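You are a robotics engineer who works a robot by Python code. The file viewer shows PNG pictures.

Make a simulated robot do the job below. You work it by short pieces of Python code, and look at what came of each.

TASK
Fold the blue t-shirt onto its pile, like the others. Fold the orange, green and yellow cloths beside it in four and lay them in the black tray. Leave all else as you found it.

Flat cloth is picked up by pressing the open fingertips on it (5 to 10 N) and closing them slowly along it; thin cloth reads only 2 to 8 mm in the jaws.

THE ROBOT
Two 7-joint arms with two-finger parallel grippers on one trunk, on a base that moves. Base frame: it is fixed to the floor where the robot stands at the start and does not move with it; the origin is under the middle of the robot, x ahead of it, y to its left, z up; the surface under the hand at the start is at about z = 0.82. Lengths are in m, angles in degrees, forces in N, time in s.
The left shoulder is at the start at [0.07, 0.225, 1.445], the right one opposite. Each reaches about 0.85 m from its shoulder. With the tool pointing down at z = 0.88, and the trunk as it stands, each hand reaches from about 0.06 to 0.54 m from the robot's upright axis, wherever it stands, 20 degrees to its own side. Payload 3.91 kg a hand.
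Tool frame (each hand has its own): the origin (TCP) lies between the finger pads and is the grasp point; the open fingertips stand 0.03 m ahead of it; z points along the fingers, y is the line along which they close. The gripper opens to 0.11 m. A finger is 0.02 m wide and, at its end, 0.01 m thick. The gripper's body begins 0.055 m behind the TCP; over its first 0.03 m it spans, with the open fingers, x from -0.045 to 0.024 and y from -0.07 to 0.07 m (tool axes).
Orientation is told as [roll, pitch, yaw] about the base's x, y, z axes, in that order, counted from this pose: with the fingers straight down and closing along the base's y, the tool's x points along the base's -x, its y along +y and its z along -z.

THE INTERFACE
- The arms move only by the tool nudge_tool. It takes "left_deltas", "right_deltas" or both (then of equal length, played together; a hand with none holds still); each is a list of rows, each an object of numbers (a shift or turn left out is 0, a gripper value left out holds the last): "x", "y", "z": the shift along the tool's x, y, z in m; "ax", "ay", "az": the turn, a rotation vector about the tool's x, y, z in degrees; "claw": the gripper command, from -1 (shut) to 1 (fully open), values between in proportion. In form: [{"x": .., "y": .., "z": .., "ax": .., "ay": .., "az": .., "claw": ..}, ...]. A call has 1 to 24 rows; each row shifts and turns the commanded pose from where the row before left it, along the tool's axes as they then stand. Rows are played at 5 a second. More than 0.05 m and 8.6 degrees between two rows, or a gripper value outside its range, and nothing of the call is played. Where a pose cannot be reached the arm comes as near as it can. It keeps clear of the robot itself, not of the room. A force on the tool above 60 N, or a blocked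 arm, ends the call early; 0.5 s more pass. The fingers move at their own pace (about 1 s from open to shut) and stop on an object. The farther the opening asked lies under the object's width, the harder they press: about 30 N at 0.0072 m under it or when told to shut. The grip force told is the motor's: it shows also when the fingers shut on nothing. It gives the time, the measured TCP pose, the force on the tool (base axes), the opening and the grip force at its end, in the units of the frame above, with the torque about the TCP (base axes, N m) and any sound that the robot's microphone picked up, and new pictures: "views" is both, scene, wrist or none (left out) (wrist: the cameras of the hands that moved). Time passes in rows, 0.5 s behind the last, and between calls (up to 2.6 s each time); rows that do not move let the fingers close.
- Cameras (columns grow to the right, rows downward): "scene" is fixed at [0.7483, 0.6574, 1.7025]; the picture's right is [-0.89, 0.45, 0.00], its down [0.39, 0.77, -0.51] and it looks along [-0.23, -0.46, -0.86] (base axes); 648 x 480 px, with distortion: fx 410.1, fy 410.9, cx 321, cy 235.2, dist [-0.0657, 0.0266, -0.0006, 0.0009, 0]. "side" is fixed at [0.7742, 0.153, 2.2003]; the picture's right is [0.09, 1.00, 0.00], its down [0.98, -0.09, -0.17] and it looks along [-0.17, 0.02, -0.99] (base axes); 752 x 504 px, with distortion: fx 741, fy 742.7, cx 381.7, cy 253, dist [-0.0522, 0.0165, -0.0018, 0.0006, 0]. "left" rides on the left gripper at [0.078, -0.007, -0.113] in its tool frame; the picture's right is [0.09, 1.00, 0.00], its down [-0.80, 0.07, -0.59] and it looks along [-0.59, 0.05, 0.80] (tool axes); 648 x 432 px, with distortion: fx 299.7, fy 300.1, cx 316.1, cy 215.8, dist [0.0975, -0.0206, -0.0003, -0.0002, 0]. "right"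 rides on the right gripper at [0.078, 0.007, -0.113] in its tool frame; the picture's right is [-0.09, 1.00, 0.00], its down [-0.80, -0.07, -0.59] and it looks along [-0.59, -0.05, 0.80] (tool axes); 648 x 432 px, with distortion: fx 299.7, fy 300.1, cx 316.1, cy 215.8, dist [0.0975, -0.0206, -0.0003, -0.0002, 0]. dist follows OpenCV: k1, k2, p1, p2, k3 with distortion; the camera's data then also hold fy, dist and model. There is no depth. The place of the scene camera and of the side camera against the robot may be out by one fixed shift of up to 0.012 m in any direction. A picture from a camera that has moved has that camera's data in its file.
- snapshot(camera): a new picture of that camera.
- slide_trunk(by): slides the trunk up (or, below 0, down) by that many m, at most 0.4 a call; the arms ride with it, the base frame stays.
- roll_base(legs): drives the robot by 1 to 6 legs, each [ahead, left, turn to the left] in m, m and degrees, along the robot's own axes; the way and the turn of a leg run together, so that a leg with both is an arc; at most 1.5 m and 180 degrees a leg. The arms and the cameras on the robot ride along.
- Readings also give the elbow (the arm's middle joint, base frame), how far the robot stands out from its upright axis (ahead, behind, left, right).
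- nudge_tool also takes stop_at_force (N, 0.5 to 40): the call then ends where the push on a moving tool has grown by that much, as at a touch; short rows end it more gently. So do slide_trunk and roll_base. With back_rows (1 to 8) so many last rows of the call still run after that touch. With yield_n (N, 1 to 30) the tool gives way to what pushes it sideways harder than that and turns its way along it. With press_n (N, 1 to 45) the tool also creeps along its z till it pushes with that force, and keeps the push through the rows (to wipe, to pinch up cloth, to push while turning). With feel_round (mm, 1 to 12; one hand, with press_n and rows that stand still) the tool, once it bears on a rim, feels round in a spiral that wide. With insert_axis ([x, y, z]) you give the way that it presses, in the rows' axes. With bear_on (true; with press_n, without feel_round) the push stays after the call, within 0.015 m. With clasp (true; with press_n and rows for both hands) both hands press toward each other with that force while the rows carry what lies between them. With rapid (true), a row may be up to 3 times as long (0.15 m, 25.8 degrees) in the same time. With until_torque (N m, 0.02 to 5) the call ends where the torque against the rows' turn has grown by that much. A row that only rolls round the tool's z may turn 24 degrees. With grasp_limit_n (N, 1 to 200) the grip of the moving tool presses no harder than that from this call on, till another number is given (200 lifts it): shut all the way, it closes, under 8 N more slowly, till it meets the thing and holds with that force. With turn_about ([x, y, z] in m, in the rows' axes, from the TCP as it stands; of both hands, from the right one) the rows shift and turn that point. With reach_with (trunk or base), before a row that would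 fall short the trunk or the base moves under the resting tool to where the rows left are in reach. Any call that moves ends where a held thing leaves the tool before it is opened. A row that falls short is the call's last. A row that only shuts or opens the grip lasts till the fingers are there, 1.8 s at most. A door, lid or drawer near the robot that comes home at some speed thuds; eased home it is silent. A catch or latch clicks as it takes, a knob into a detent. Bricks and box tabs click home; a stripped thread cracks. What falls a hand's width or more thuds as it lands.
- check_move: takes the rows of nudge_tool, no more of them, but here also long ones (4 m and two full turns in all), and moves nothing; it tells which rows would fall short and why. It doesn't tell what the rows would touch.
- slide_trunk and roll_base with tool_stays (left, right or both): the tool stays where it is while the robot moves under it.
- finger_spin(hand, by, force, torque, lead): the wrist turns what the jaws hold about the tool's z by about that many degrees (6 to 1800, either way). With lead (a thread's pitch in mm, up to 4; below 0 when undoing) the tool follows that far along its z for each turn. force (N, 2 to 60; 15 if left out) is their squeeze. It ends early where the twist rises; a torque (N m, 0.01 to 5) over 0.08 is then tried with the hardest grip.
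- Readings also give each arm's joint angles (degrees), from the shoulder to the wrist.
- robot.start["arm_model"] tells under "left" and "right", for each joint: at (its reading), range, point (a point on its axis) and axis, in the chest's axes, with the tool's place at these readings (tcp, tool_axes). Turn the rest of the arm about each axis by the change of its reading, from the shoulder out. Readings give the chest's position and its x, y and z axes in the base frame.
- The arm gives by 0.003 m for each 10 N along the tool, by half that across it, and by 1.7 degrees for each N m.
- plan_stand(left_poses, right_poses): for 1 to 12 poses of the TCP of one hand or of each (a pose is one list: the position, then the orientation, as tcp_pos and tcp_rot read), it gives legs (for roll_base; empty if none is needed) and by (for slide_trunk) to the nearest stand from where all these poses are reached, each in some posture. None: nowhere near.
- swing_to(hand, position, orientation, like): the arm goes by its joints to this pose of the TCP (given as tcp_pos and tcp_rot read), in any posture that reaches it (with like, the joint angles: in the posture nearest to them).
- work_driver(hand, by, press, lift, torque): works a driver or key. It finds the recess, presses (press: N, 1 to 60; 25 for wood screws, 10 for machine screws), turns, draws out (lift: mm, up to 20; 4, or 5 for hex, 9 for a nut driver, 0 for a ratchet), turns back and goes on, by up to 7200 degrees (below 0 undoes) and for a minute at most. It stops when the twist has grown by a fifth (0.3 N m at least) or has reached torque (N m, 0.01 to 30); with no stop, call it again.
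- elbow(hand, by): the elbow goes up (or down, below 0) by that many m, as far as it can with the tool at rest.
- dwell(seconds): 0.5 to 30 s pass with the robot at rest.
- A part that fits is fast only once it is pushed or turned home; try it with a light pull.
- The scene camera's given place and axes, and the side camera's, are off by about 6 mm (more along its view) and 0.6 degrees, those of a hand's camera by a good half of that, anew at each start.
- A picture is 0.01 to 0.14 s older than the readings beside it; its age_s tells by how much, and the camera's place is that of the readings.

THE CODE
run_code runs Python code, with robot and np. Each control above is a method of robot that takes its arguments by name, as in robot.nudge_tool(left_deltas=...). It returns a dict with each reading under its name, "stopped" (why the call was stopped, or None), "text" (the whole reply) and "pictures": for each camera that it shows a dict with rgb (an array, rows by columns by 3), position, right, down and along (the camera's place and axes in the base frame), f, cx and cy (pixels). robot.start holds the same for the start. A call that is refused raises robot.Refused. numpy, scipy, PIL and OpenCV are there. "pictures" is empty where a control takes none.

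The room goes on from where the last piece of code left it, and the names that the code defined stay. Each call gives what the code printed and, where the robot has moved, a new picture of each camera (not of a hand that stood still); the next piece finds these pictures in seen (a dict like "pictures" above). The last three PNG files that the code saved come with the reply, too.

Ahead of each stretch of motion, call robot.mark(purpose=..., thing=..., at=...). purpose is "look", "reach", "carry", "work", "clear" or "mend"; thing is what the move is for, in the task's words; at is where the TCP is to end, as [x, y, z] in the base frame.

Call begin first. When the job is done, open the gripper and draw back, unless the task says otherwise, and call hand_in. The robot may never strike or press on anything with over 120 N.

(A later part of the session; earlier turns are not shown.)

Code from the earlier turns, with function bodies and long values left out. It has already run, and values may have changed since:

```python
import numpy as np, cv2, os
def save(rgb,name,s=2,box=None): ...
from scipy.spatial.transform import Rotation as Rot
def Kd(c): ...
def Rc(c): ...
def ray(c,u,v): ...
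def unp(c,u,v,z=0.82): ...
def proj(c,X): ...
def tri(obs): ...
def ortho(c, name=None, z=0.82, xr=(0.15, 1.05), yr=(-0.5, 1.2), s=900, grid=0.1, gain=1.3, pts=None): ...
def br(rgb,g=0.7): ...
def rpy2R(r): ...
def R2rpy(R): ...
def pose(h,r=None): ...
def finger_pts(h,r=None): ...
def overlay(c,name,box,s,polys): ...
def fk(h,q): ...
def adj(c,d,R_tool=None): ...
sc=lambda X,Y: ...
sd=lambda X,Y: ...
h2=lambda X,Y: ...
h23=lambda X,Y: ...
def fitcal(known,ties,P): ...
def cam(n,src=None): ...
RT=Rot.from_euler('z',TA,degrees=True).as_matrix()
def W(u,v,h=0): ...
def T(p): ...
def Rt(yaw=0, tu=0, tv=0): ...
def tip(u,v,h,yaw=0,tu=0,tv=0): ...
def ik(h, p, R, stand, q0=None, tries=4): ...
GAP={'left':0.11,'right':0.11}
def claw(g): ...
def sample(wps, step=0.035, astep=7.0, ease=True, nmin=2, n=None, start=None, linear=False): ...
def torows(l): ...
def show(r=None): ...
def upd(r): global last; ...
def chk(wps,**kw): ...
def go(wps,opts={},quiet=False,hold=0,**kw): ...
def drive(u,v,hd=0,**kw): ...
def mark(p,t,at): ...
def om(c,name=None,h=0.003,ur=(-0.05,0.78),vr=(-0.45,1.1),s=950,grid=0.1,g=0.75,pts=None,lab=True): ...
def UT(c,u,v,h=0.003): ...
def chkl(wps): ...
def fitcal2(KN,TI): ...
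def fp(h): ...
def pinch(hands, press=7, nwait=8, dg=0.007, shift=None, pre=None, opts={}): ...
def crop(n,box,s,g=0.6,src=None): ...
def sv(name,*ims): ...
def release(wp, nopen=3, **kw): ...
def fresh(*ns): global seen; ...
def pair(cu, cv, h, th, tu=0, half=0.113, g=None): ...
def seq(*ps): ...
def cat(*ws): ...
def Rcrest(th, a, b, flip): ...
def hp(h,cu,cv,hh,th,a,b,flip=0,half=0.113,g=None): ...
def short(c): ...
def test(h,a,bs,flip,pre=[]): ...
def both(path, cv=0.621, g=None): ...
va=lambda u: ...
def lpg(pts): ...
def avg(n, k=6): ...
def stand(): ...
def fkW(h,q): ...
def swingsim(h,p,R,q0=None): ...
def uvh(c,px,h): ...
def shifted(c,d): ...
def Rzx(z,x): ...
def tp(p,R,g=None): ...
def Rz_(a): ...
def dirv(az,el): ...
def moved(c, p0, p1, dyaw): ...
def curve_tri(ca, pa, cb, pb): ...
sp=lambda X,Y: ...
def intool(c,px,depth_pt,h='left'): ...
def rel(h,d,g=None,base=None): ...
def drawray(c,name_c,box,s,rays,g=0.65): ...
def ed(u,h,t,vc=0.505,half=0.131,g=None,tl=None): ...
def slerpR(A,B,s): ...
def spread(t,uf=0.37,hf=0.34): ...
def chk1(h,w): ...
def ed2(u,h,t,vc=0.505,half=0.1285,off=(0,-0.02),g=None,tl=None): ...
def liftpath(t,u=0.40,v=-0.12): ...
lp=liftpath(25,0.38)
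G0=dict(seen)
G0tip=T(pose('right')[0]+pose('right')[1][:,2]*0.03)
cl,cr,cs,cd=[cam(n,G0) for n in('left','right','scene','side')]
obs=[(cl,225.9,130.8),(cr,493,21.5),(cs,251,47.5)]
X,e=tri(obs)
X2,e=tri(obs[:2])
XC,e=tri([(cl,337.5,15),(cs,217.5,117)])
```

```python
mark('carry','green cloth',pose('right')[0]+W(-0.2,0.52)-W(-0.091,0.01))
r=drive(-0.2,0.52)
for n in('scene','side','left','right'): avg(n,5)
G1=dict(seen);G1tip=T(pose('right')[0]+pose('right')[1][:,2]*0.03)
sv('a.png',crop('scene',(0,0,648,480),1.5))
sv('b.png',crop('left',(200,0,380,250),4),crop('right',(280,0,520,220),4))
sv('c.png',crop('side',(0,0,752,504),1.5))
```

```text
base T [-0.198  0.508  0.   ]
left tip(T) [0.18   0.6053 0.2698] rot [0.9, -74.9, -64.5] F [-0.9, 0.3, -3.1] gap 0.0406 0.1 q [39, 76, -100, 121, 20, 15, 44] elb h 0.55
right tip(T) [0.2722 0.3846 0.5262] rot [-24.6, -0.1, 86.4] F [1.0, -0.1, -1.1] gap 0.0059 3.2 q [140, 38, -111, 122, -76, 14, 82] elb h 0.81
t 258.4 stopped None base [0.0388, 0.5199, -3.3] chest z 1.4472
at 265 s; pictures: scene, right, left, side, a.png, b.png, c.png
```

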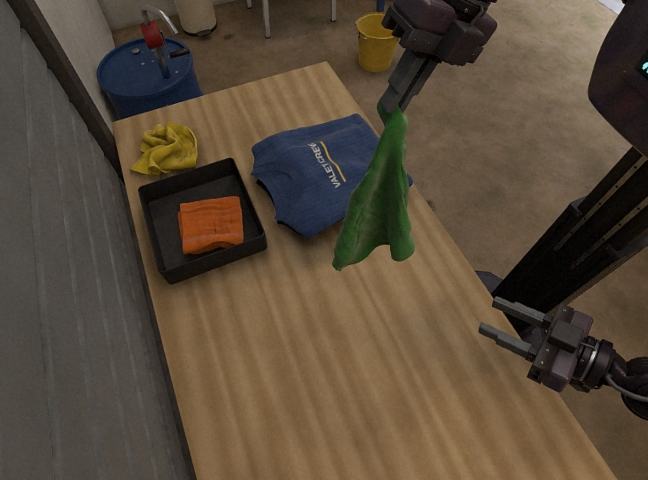

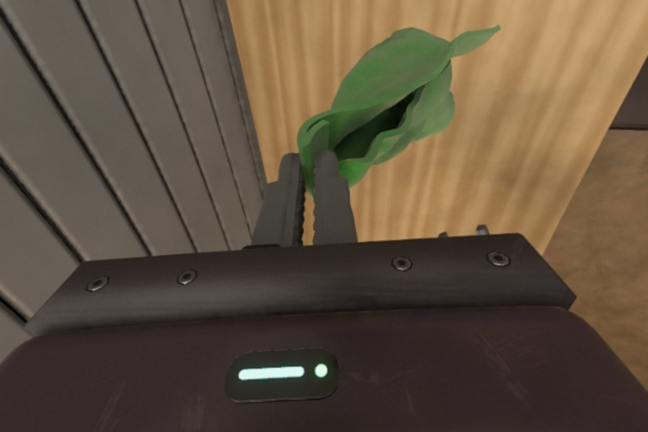

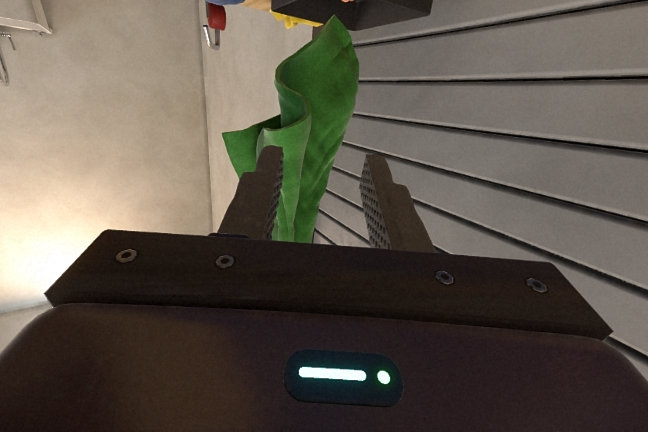

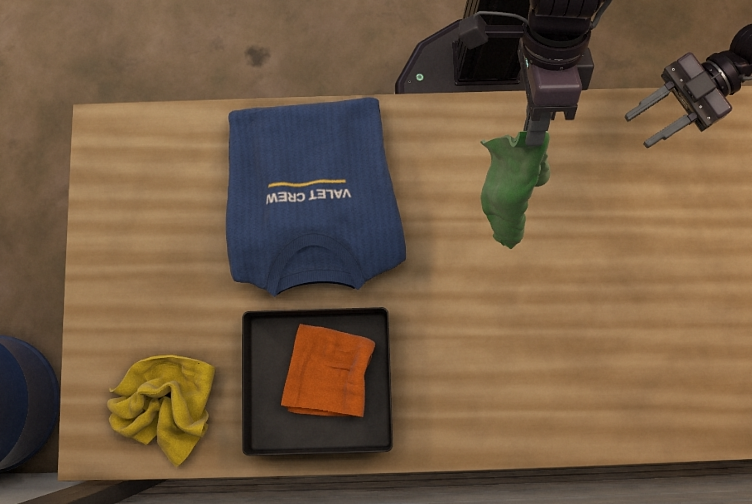

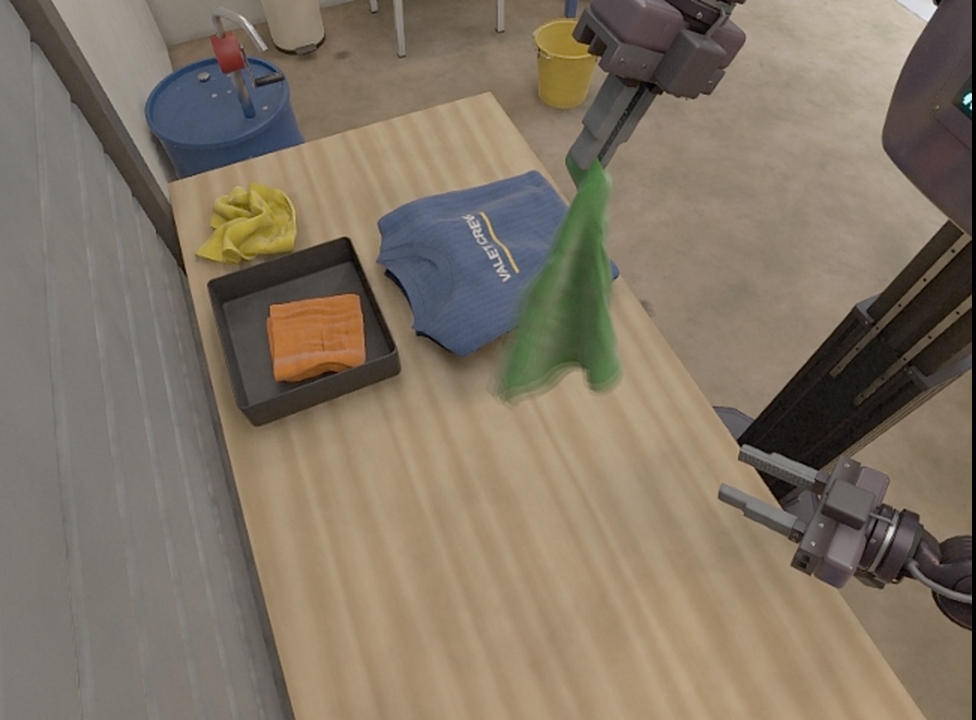

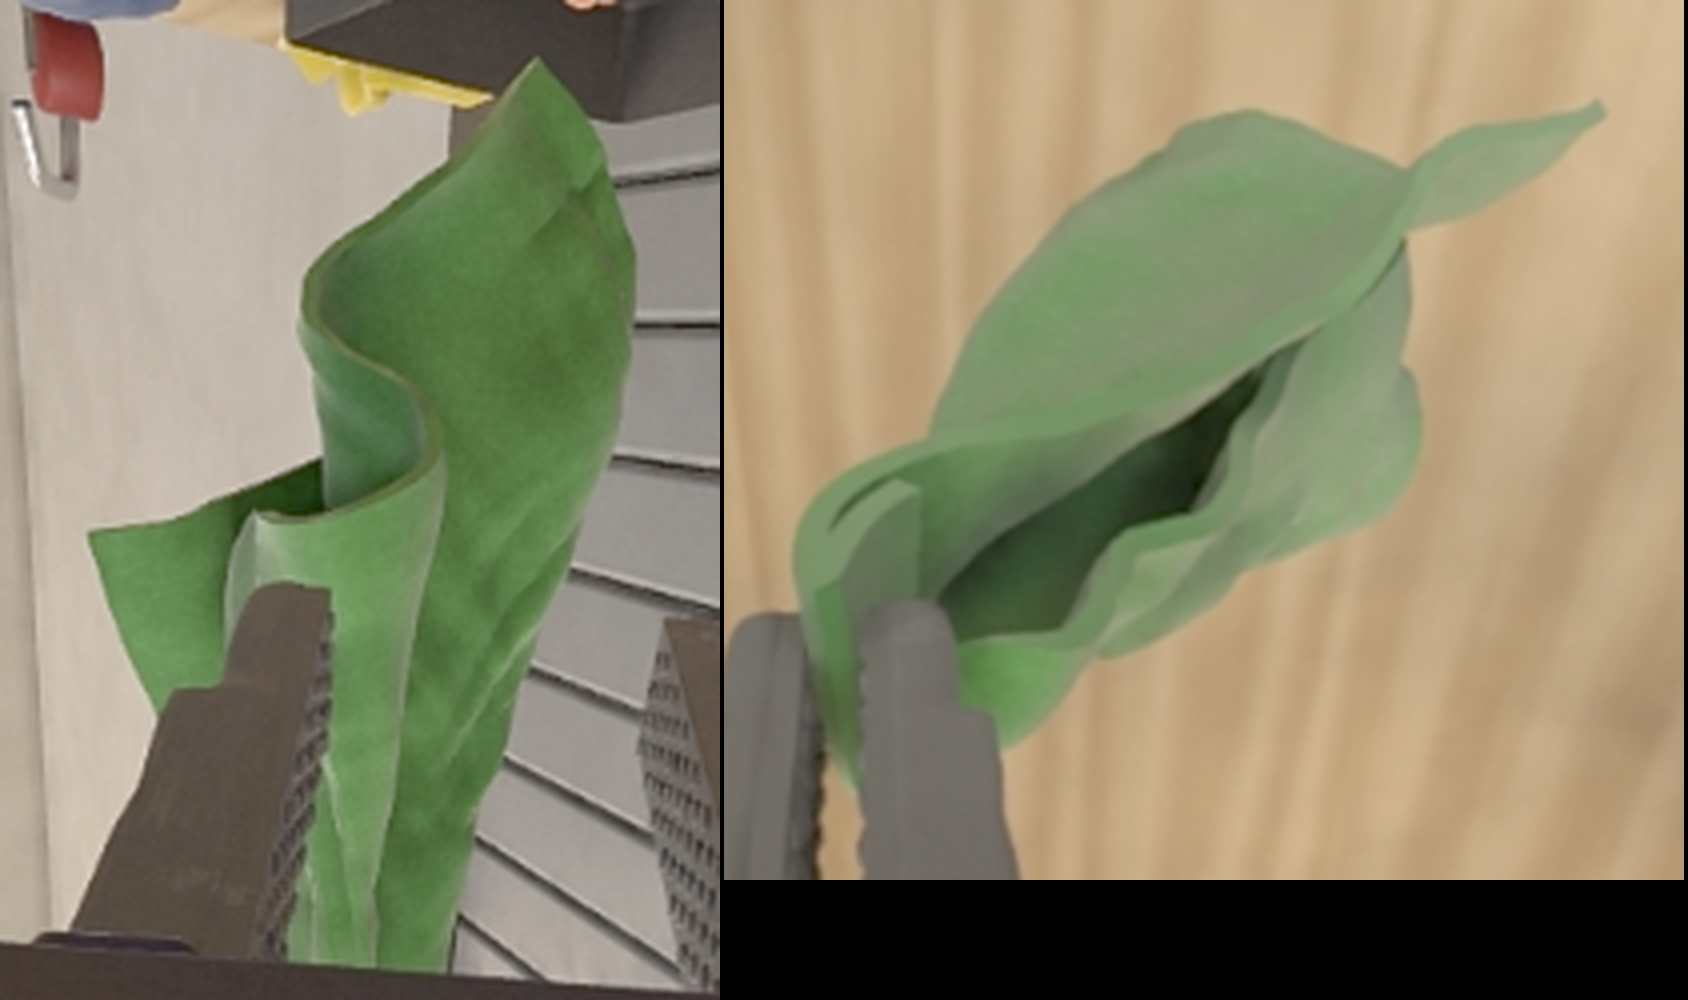

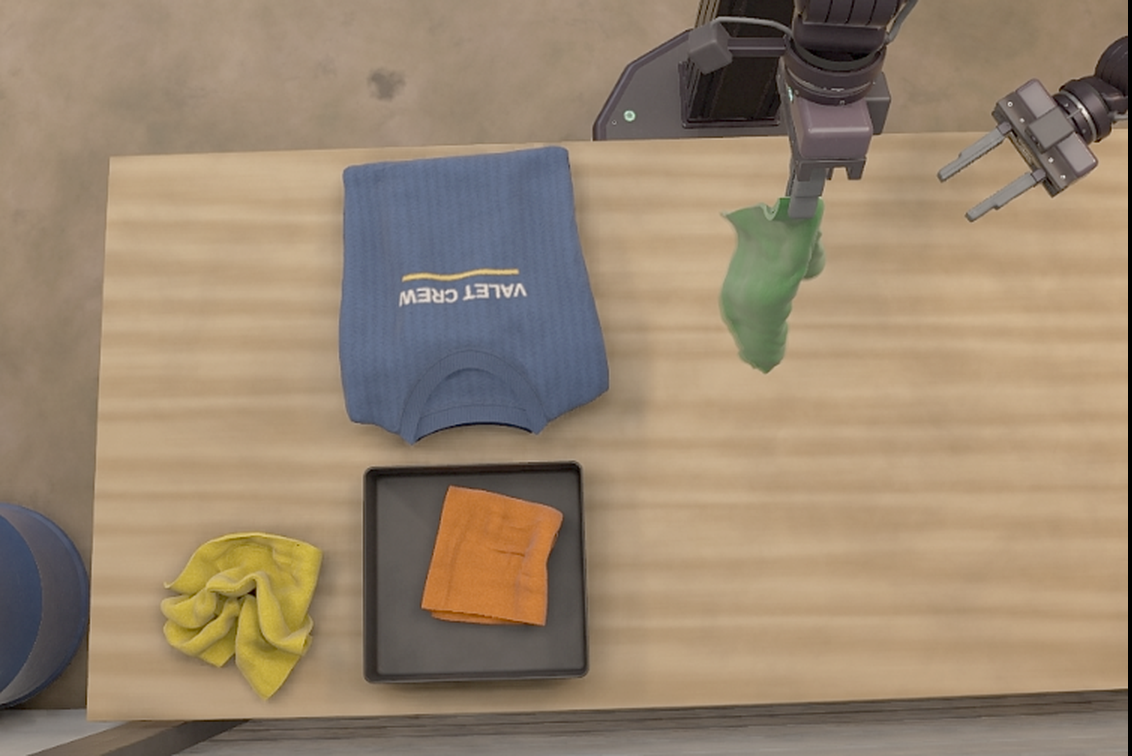

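```python
for n in('scene','side','left','right'): avg(n,5)
G1=dict(seen)
cl,cr,cs,cd=[cam(n,G1) for n in('left','right','scene','side')]
def epi(c,nm,box,s,cc,px,ts,g=0.65,im=None,col=(255,0,0)):
    im=crop(nm,box,s,g).copy() if im is None else im
    r_=ray(cc,*px);o=np.array(cc['position'])
    for t in ts:
        uv=(proj(c,o+r_*t)[0]+0.5-np.array(box[:2]))*s
        cv2.circle(im,tuple(int(x) for x in uv),3,col,-1);cv2.putText(im,'%d'%round(t*1000),(int(uv[0])+3,int(uv[1])-3),0,0.4,col,1)
    return im
ts=np.arange(0.28,0.44,0.02)
sv('a.png',crop('left',(200,80,340,200),7))
sv('b.png',epi(cr,'right',(280,0,520,220),4,cl,(263.3,127.7),ts),epi(cs,'scene',(320,90,440,280),4.6,cl,(263.3,127.7),ts))
sv('c.png',epi(cd,'side',(460,110,580,260),6,cl,(263.3,127.7),ts))
for t in ts: print(round(t,2),(T(np.array(cl['position'])+ray(cl,263.3,127.7)*t)-G1tip).round(3))
```

```text
0.28 [-0.071  0.091 -0.262]
0.3 [-0.063  0.073 -0.26 ]
0.32 [-0.056  0.054 -0.258]
0.34 [-0.048  0.036 -0.256]
0.36 [-0.041  0.017 -0.254]
0.38 [-0.033 -0.001 -0.252]
0.4 [-0.026 -0.02  -0.249]
0.42 [-0.018 -0.038 -0.247]
at 265 s; pictures: a.png, b.png, c.png
```

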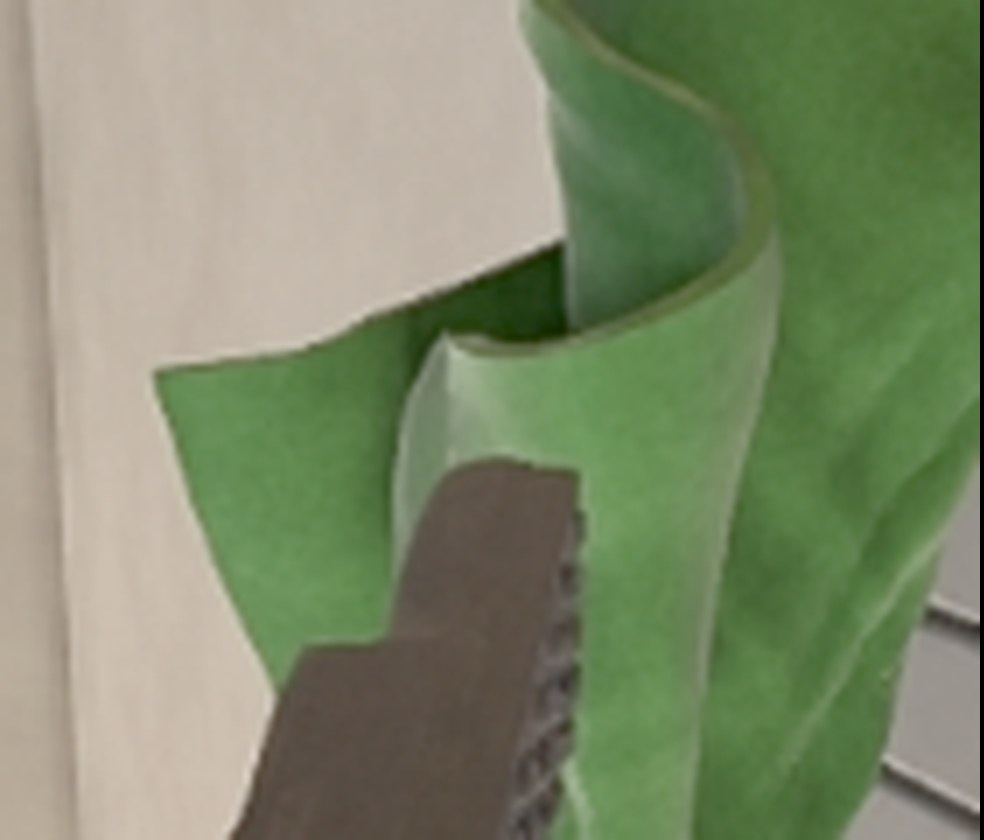

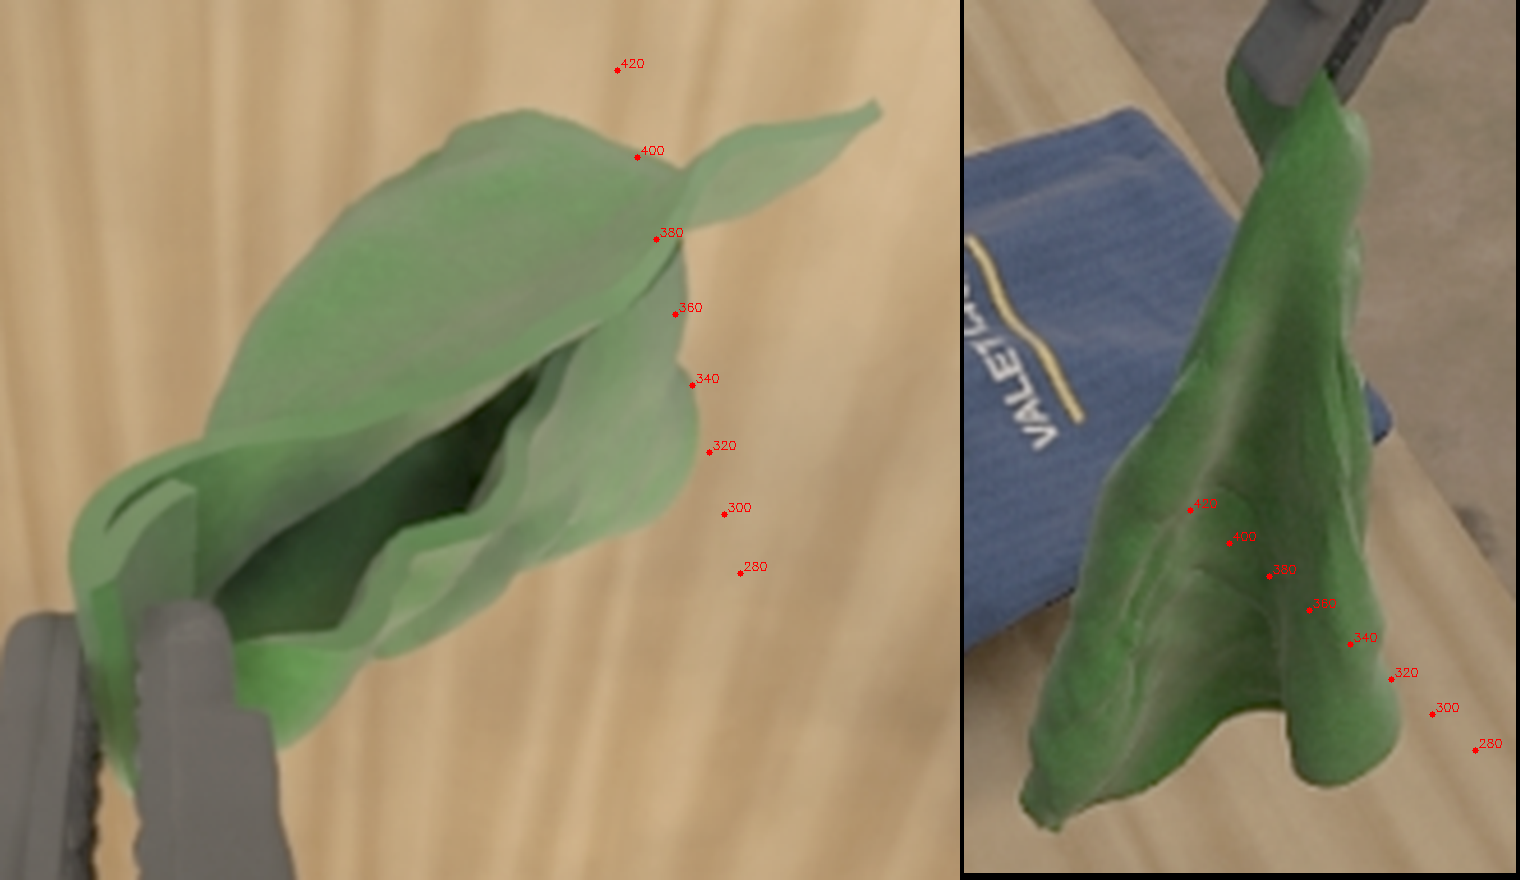

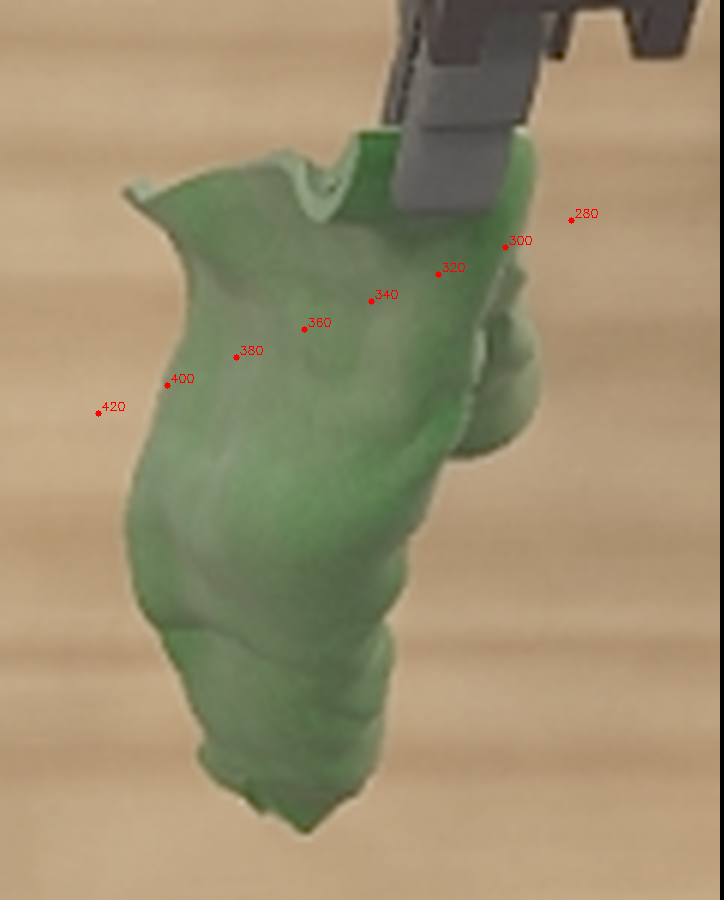

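```python
def L(x,y): return (200+x/7-0.5,80+y/7-0.5)
def Rr(x,y): return (280+x/4-0.5,y/4-0.5)
def Sd(x,y): return (460+x/6-0.5,110+y/6-0.5)
XD,e=tri([(cl,*L(155,372)),(cr,*Rr(880,108)),(cd,*Sd(125,190))]);print('D',T(XD).round(4),(T(XD)-G1tip).round(4),np.round(e,4))
XD2,e=tri([(cl,*L(155,372)),(cr,*Rr(880,108))]);print('D',T(XD2).round(4),np.round(e,4))
def oncurve(c1,p1,c2,poly):
    # point on ray of c1 nearest to a polyline of c2
    o=np.array(c1['position']);r_=ray(c1,*p1);ts=np.arange(0.2,0.6,0.0005);X=o+ts[:,None]*r_;uv=proj(c2,X)
    P=np.concatenate([np.linspace(poly[i],poly[i+1],40) for i in range(len(poly)-1)])
    d=np.linalg.norm(uv[:,None]-P[None],axis=2).min(1);i=d.argmin();return X[i],d[i]
low=[Rr(*p) for p in[(880,115),(850,140),(820,175),(780,200),(745,215),(690,228)]]
side_=[Rr(*p) for p in[(878,103),(830,118),(760,127),(725,145),(695,172),(680,210),(650,260),(600,305)]]
for p in[(220,365),(300,350),(360,320),(420,297)]:
    X,d=oncurve(cl,L(*p),cr,low);print('low',(T(X)-T(XD2)).round(4),round(d,2))
for p in[(175,435),(200,510),(235,600),(272,685)]:
    X,d=oncurve(cl,L(*p),cr,side_);print('side',(T(X)-T(XD2)).round(4),round(d,2))
```

```text
D [0.1968 0.3566 0.285 ] [-0.0754 -0.028  -0.2412] [0.0005 0.0009 0.001 ]
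D [0.1968 0.3575 0.2849] [0.0003 0.0003]
low [ 0.0079  0.0116 -0.0029] 0.19
low [ 0.0189  0.0194 -0.0067] 0.11
low [ 0.028   0.023  -0.0122] 0.27
low [ 0.0376  0.0251 -0.0164] 2.73
side [ 0.0037 -0.0019  0.0107] 0.2
side [ 0.0078 -0.0027  0.0237] 0.19
side [ 0.0139 -0.0042  0.0403] 0.09
side [ 0.0211 -0.0063  0.0571] 0.27
at 265 s; pictures: none, as the robot has not moved
```

```python
Rnow=pose('right')[1]
def laydown(y,tv=0,v=0.385):
    return [tip(0.385,v,0.305,y,45,tv),tip(0.32,v,0.228,y,35,tv),tip(0.172,v,0.128,y,10,tv),tip(0.118,v,0.126,y,0,tv),tip(0.245,v,0.082,y,-8,tv),tip(0.302,v,0.016,y,-18,tv)]
for yf in(-90,-120,-150,-180):
    w=[tp((0.27,0.40,0.52),Rz_(-45)@Rnow),tp((0.27,0.42,0.50),Rz_(-90)@Rnow),tip(0.33,0.40,0.40,yf/2,35)]+laydown(yf)
    print('CW',yf,chk1('right',w))
for yf in(180,210):
    w=[tp((0.27,0.40,0.52),Rz_(80)@Rnow),tp((0.27,0.42,0.50),Rz_(160)@Rnow),tp((0.27,0.42,0.50),Rz_(240)@Rnow),tip(0.33,0.40,0.40,260,35)]+laydown(yf)
    print('CCW',yf,chk1('right',w))
```

```text
CW -90 right hand would fall short: row 3, 4, 5, 6, 7, 8, 9 (row 3: joint 5, 7 at its end (1 is at the shoulder); short by 0.091 m and 53.0 degrees
CW -120 right hand would fall short: row 3, 4, 5, 6, 7, 8, 9 (row 3: joint 5, 7 at its end (1 is at the shoulder); short by 0.094 m and 64.0 degrees
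CW -150 right hand would fall short: row 3, 4, 5, 6, 7, 8, 9 (row 3: joint 5, 7 at its end (1 is at the shoulder); short by 0.097 m and 76.0 degrees
CW -180 right hand would fall short: row 3, 4, 5, 6, 7, 8, 9 (row 3: joint 5, 7 at its end (1 is at the shoulder); short by 0.099 m and 89.0 degrees
CCW 180 right hand would fall short: row 3, 10 (row 3: joint 3, 5 at its end (1 is at the shoulder); short by 0.01 m and 51.0 degrees; another postu
CCW 210 right hand would fall short: row 3, 10 (row 3: joint 3, 5 at its end (1 is at the shoulder); short by 0.01 m and 51.0 degrees; another postu
at 265 s; pictures: scene, side
```

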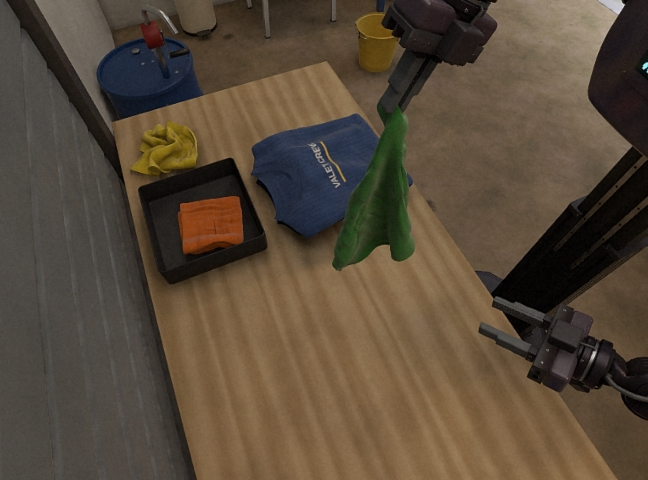

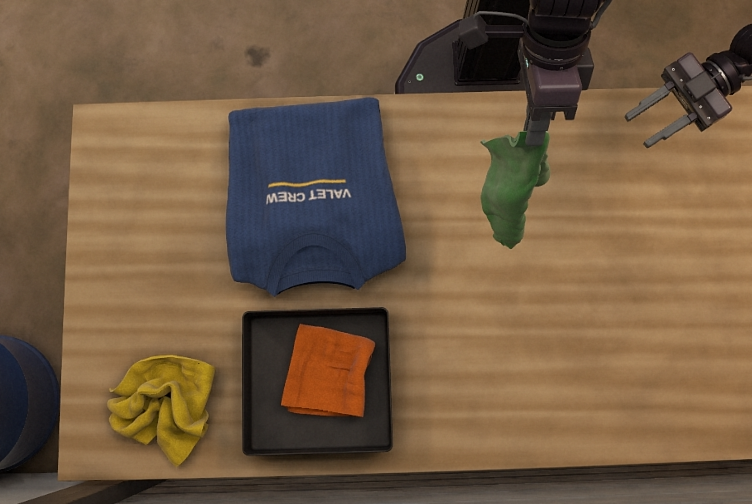

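```python
def chkf(h,w):
    p,R=pose(h);t=robot.check_move(**{h+'_deltas':torows([(p,R,GAP[h])]+[(x[0],x[1],GAP[h]) for x in w])})['text'];return 'OK' if 'every row' in t else t[:330]
for nm,P1 in(('rigid',[tp((0.27,0.40,0.52),Rz_(-45)@Rnow),tp((0.27,0.42,0.50),Rz_(-90)@Rnow)]),('tilt u',[tip(0.27,0.40,0.52,45,25),tip(0.27,0.42,0.50,0,25)]),('tilt u 40',[tip(0.29,0.40,0.50,45,35),tip(0.32,0.42,0.47,0,45)])):
  for yf in(0,-90,-135,-180):
    w=P1+[tip(0.34,0.40,0.40,10,45),tip(0.385,0.385,0.305,0,45),tip(0.385,0.385,0.305,yf/2,45)]+laydown(yf)
    print(nm,yf,chkf('right',w))
```

```text
rigid 0 right hand would fall short: row 11 (row 11: joint 3 at its end (1 is at the shoulder); short by 0.011 m and 1.0 degrees; another posture of the arm reaches the last pose; with reach_with the robot looks for a place from which the rows are in reach)
rigid -90 OK
rigid -135 OK
rigid -180 OK
tilt u 0 right hand would fall short: row 2, 11 (row 2: joint 5, 7 at its end (1 is at the shoulder); short by 0.003 m and 3.0 degrees; another posture of the arm reaches the last pose; with reach_with the robot looks for a place from which the rows are in reach)
tilt u -90 right hand would fall short: row 2 (row 2: joint 5, 7 at its end (1 is at the shoulder); short by 0.003 m and 3.0 degrees; another posture of the arm reaches the last pose; with reach_with the robot looks for a place from which the rows are in reach)
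tilt u -135 right hand would fall short: row 2 (row 2: joint 5, 7 at its end (1 is at the shoulder); short by 0.003 m and 3.0 degrees; another posture of the arm reaches the last pose; with reach_with the robot looks for a place from which the rows are in reach)
tilt u -180 right hand would fall short: row 2 (row 2: joint 5, 7 at its end (1 is at the shoulder); short by 0.003 m and 3.0 degrees; another posture of the arm reaches the last pose; with reach_with the robot looks for a place from which the rows are in reach)
tilt u 40 0 right hand would fall short: row 2, 11 (row 2: joint 5, 7 at its end (1 is at the shoulder); short by 0.006 m and 6.0 degrees; another posture of the arm reaches the last pose; with reach_with the robot looks for a place from which the rows are in reach)
tilt u 40 -90 right hand would fall short: row 2 (row 2: joint 5, 7 at its end (1 is at the shoulder); short by 0.006 m and 6.0 degrees; another posture of the arm reaches the last pose; with reach_with the robot looks for a place from which the rows are in reach)
tilt u 40 -135 right hand would fall short: row 2 (row 2: joint 5, 7 at its end (1 is at the shoulder); short by 0.006 m and 6.0 degrees; another posture of the arm reaches the last pose; with reach_with the robot looks for a place from which the rows are in reach)
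tilt u 40 -180 right hand would fall short: row 2 (row 2: joint 5, 7 at its end (1 is at the shoulder); short by 0.006 m and 6.0 degrees; another posture of the arm reaches the last pose; with reach_with the robot looks for a place from which the rows are in reach)
at 265 s; pictures: scene, side
```

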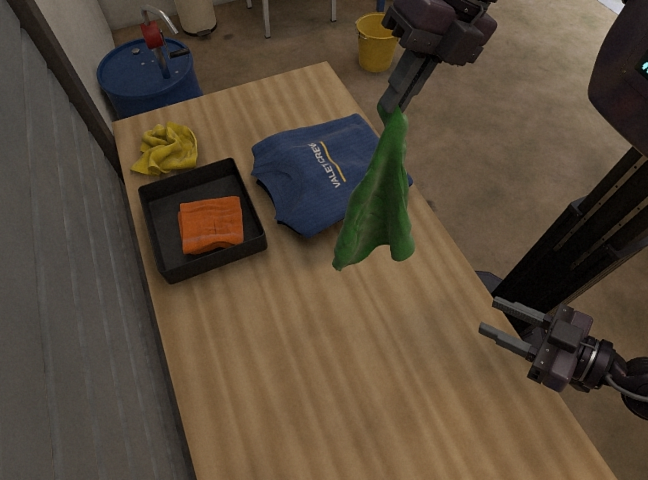

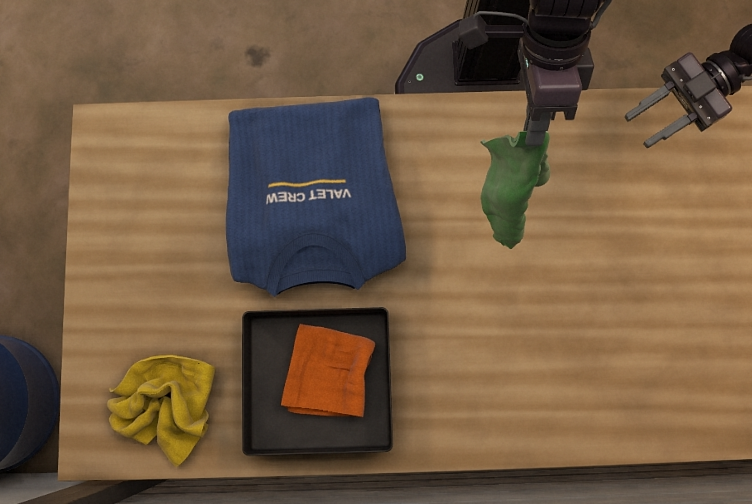

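```python
dy=-93;Rd=Rot.from_euler('z',dy,degrees=True).as_matrix()
tipR=np.array([0.27,0.42,0.50])
Dp=tipR+Rd@(T(XD)-G1tip);lowd=Rd@np.array([0.028,0.0205,-0.011]);sided=Rd@np.array([0.0139,-0.0042,0.0403])
lowd/=np.linalg.norm(lowd);sided/=np.linalg.norm(sided)
RLg=Rzx(lowd,-sided);print('D',Dp.round(3),lowd.round(2),sided.round(2),np.degrees(np.arccos(lowd@sided)))
xl=RT.T@RLg[:,0]
pre=Dp-xl*0.018-lowd*0.05;print('pre',pre.round(3))
wp={'right':[tp((0.271,0.40,0.516),Rz_(dy/2)@Rnow),tp(tipR,Rz_(dy)@Rnow)],'left':[tp((0.185,0.595,0.28),slerpR(pose('left')[1],RLg,0.5),0.04),tp(pre,RLg,0.04)]}
r=chk(wp,astep=6.5)
w=wp['right']+[tip(0.34,0.40,0.40,10,45),tip(0.385,0.385,0.305,0,45),tip(0.385,0.385,0.305,-90,45)]+laydown(-180);print(chkf('right',w))
w=wp['left']+[tp(pre+lowd*0.075,RLg),tip(0.33,0.6,0.29,-90,35,-35),tip(0.385,0.633,0.285,-90,45)];print(chkf('left',w))
```

```text
D [0.246 0.497 0.259] [ 0.52 -0.8  -0.3 ] [-0.11 -0.32  0.94] 95.1581933772522
pre [0.219 0.53  0.29 ]
rows 16 every row is in reach
OK
OK
at 265 s; pictures: scene, side
```

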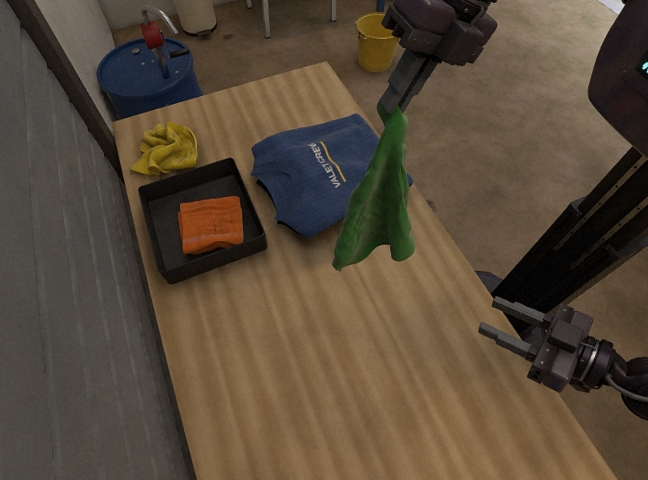

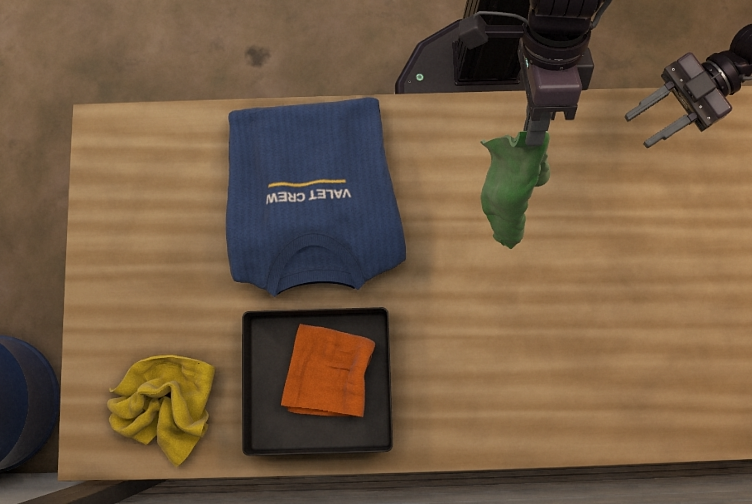

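```python
mark('reach','green cloth',wp['left'][-1][0])
r=go(wp,astep=6.5)
```

```text
rows 16
left tip(T) [0.219  0.5293 0.2923] rot [40.1, -66.4, -103.0] F [-1.1, 1.3, -3.6] gap 0.0406 0.0 q [44, 64, -96, 123, 15, -4, 32] elb h 0.52
right tip(T) [0.2701 0.4182 0.5018] rot [-24.6, 0.1, -6.4] F [0.8, 1.1, -1.7] gap 0.0039 29.8 q [143, -7, -133, 89, -79, 52, 160] elb h 0.86
t 269.4 stopped None base [0.0387, 0.5199, -3.3] chest z 1.4473
["left joints allow a turn about the tool's z of: [210.0, -140.0]", "right joints allow a turn about the tool's z of: [10.0, -90.0]"]
at 270 s; pictures: scene, right, left, side
```

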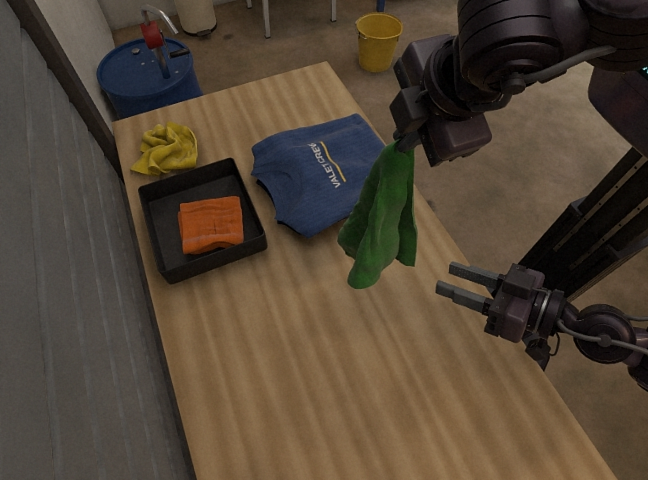

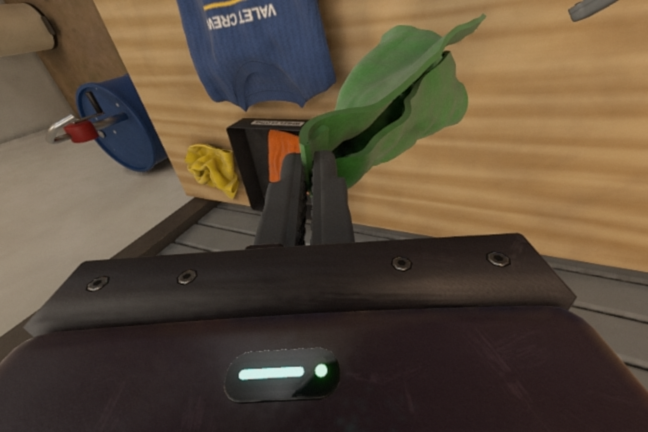

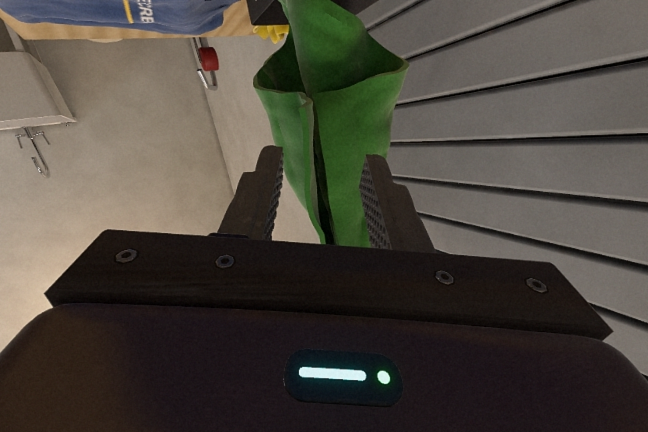

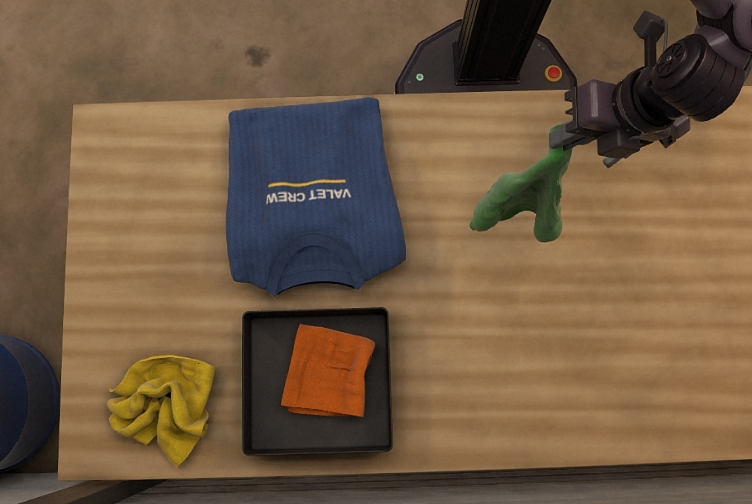

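```python
for n in('scene','side','left','right'): avg(n,5)
G2=dict(seen)
sv('a.png',crop('left',(150,0,480,280),3.2),crop('right',(280,0,560,240),3.2))
sv('b.png',crop('scene',(330,80,560,340),3.6),crop('side',(480,40,700,260),4.2))
```

```text
at 274 s; pictures: a.png, b.png
```

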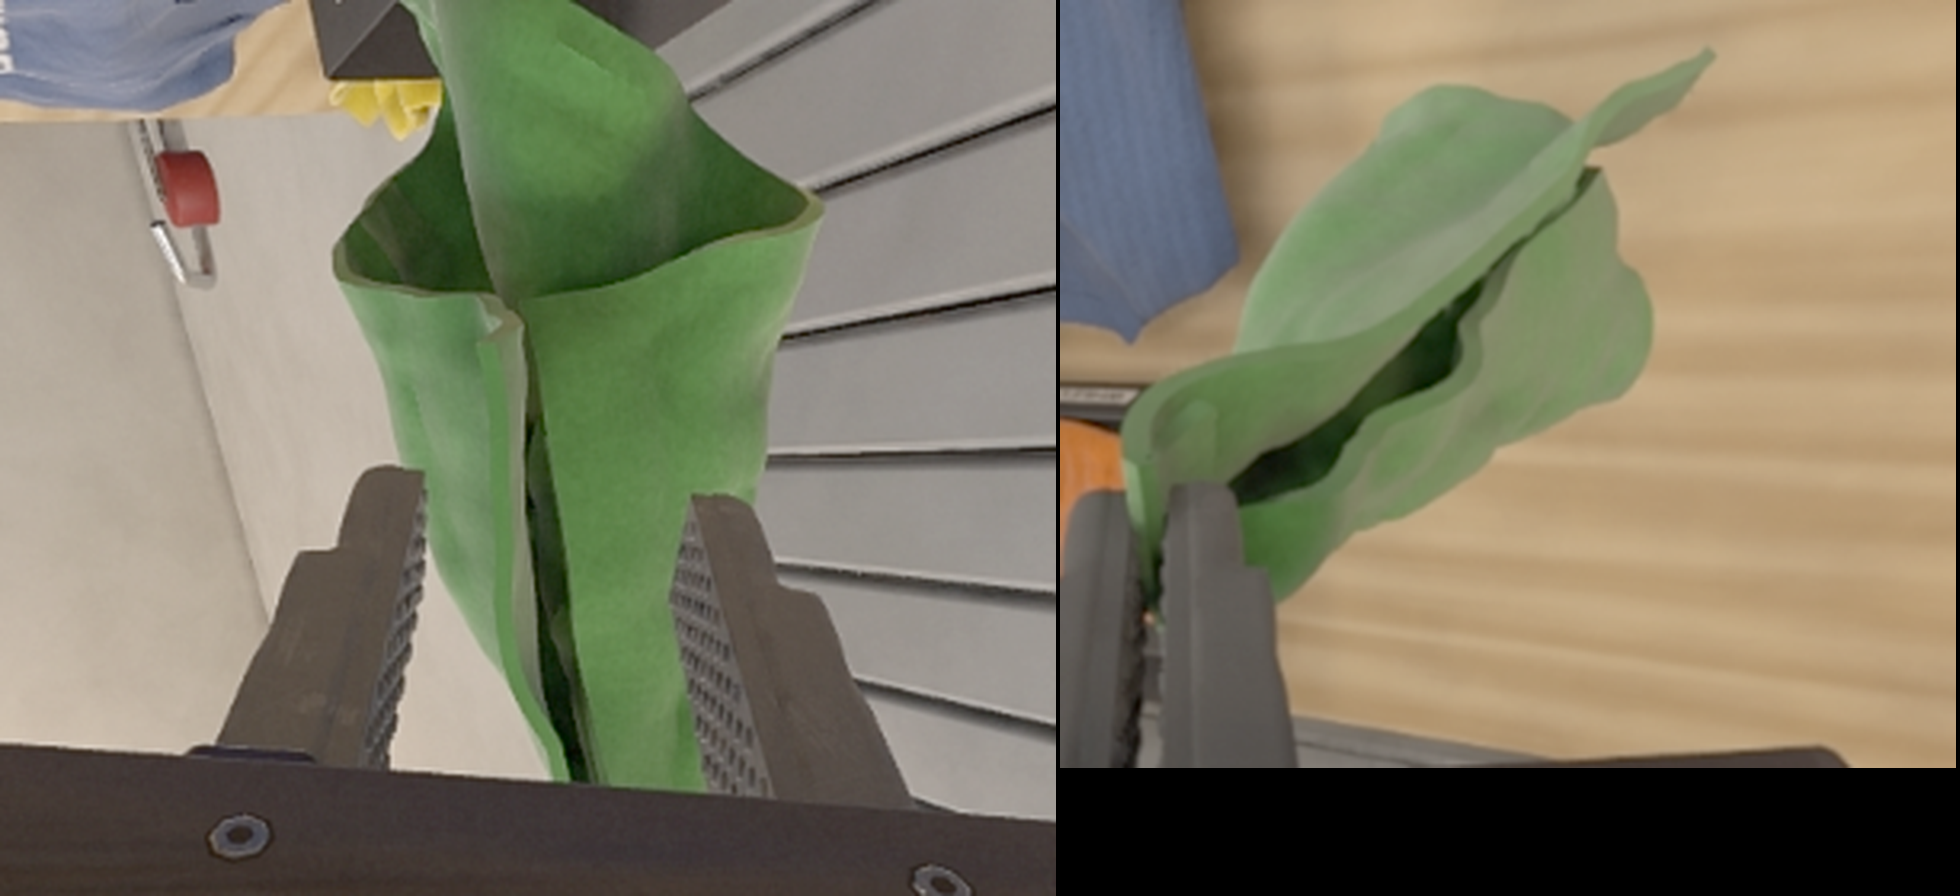

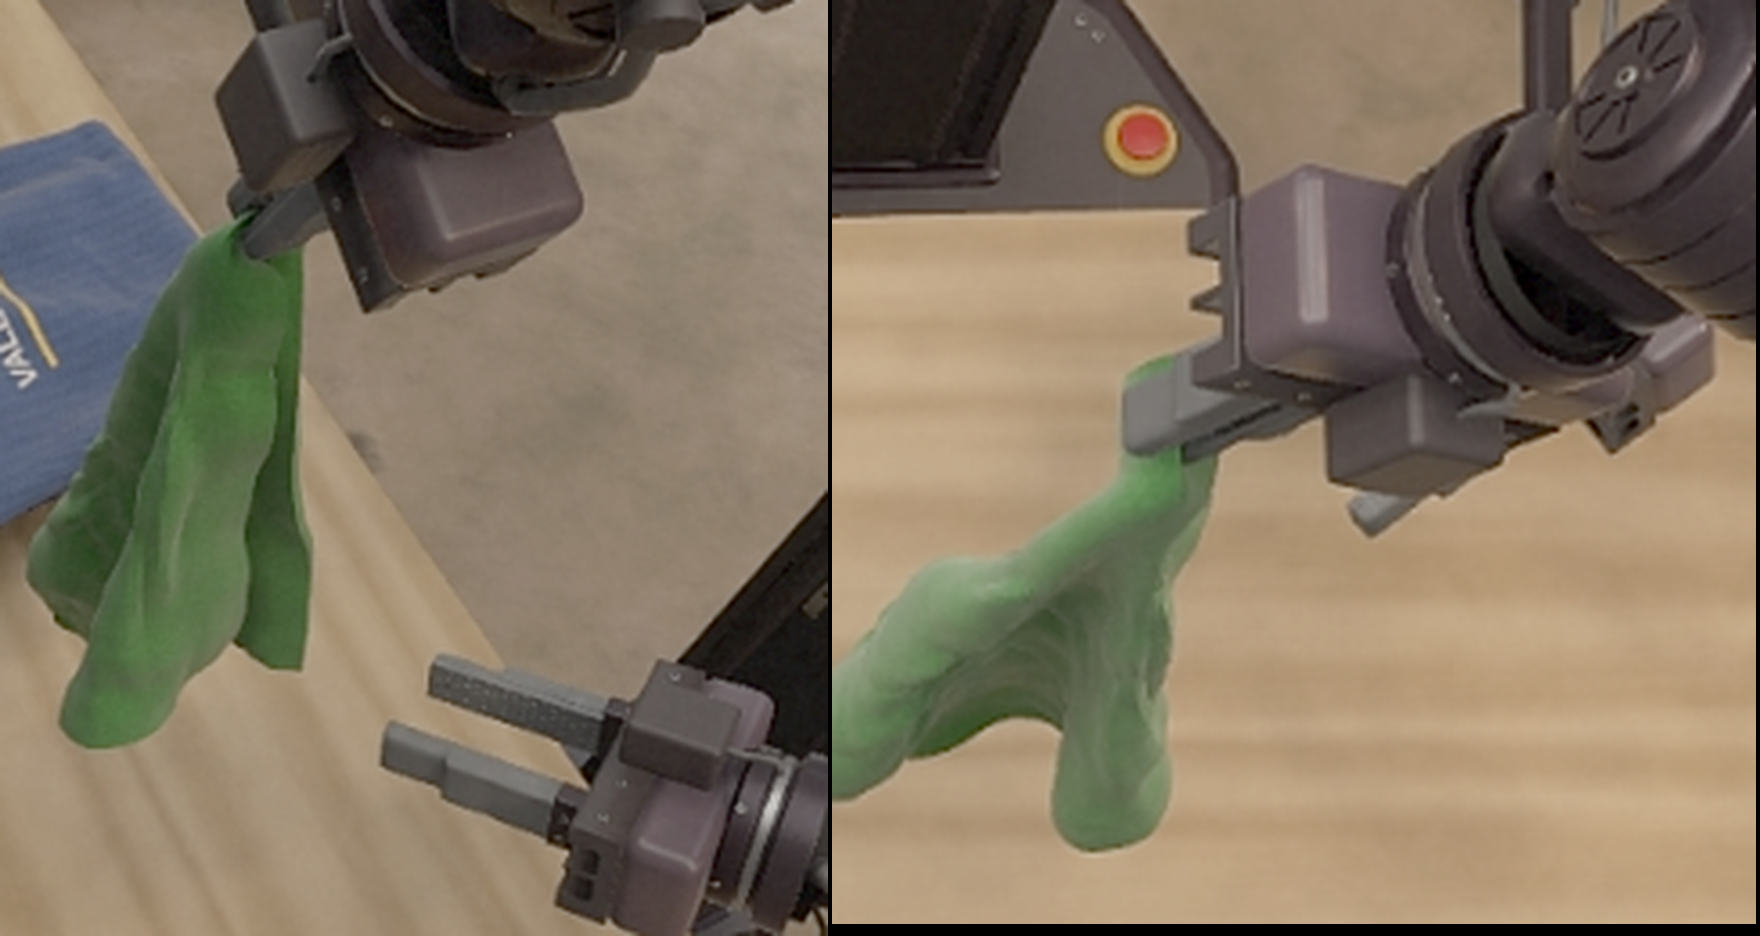

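```python
cl,cr,cs,cd=[cam(n,G2) for n in('left','right','scene','side')]
def L(x,y): return (150+x/3.2-0.5,y/3.2-0.5)
def Rr(x,y): return (280+(x-1060)/3.2-0.5,y/3.2-0.5)
def S(x,y): return (330+x/3.6-0.5,80+y/3.6-0.5)
pL,RL=pose('left');tl=lambda X:(RL.T@(X-pL)).round(4)
XD,e=tri([(cl,*L(490,335)),(cr,*Rr(1712,52)),(cs,*S(302,668))]);print('D',T(XD).round(4),tl(XD),np.round(e,4))
XD2,e=tri([(cl,*L(490,335)),(cr,*Rr(1712,52))]);print('D',T(XD2).round(4),tl(XD2),np.round(e,4))
XB,e=tri([(cl,*L(519,300)),(cr,*Rr(1600,170))]);print('B',T(XB).round(4),tl(XB),np.round(e,4))
for p in[(306,620),(312,560),(300,500),(296,420)]:
    X,d=oncurve(cs,S(*p),cl,[L(*q) for q in[(488,340),(494,420),(500,500),(500,600),(512,680),(545,740),(562,780)]]) if False else (None,None)
def oncurve2(c1,p1,c2,poly,t0=0.1,t1=1.2):
    o=np.array(c1['position']);r_=ray(c1,*p1);ts=np.arange(t0,t1,0.0005);X=o+ts[:,None]*r_;uv=proj(c2,X)
    P=np.concatenate([np.linspace(poly[i],poly[i+1],40) for i in range(len(poly)-1)])
    d=np.linalg.norm(uv[:,None]-P[None],axis=2).min(1);i=d.argmin();return X[i],d[i]
for p in[(306,620),(311,560),(300,500),(296,420)]:
    X,d=oncurve2(cs,S(*p),cl,[L(*q) for q in[(488,340),(494,420),(500,500),(500,600),(512,680),(545,740),(562,780)]],0.6,0.95);print('side',tl(X),round(d,1))
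for p in[(270,666),(240,645)]:
    X,d=oncurve2(cs,S(*p),cr,[Rr(*q) for q in[(1712,55),(1690,90),(1660,118),(1630,135),(1590,148)]],0.6,0.95);print('low',tl(X),round(d,1))
for s_ in(1,-1):
    print(proj(cs,pL+RL@np.array([0,s_*0.025,0.03])).round(1))
print(S(435,675),S(385,745))
```

```text
D [0.2389 0.483  0.2593] [ 0.0132 -0.0128  0.0874] [0.0013 0.0001 0.0012]
D [0.2395 0.4831 0.2587] [ 0.0139 -0.0124  0.0878] [0.0005 0.0005]
B [0.2651 0.4565 0.2516] [ 0.0116 -0.0046  0.1245] [0.0017 0.0017]
side [-0.0219 -0.0074  0.0832] 0.1
side [-0.0594 -0.0026  0.0798] 0.1
side [-0.0989  0.0116  0.0793] 4.6
side [-0.1283  0.0005  0.0875] 27.2
low [ 0.0113 -0.0065  0.0997] 0.1
low [ 0.0061 -0.0075  0.1159] 0.2
[[436.2 285.5]]
[[449.4 266.7]]
(450.3333333333333, 267.0) (436.44444444444446, 286.44444444444446)
at 274 s; pictures: none, as the robot has not moved
```

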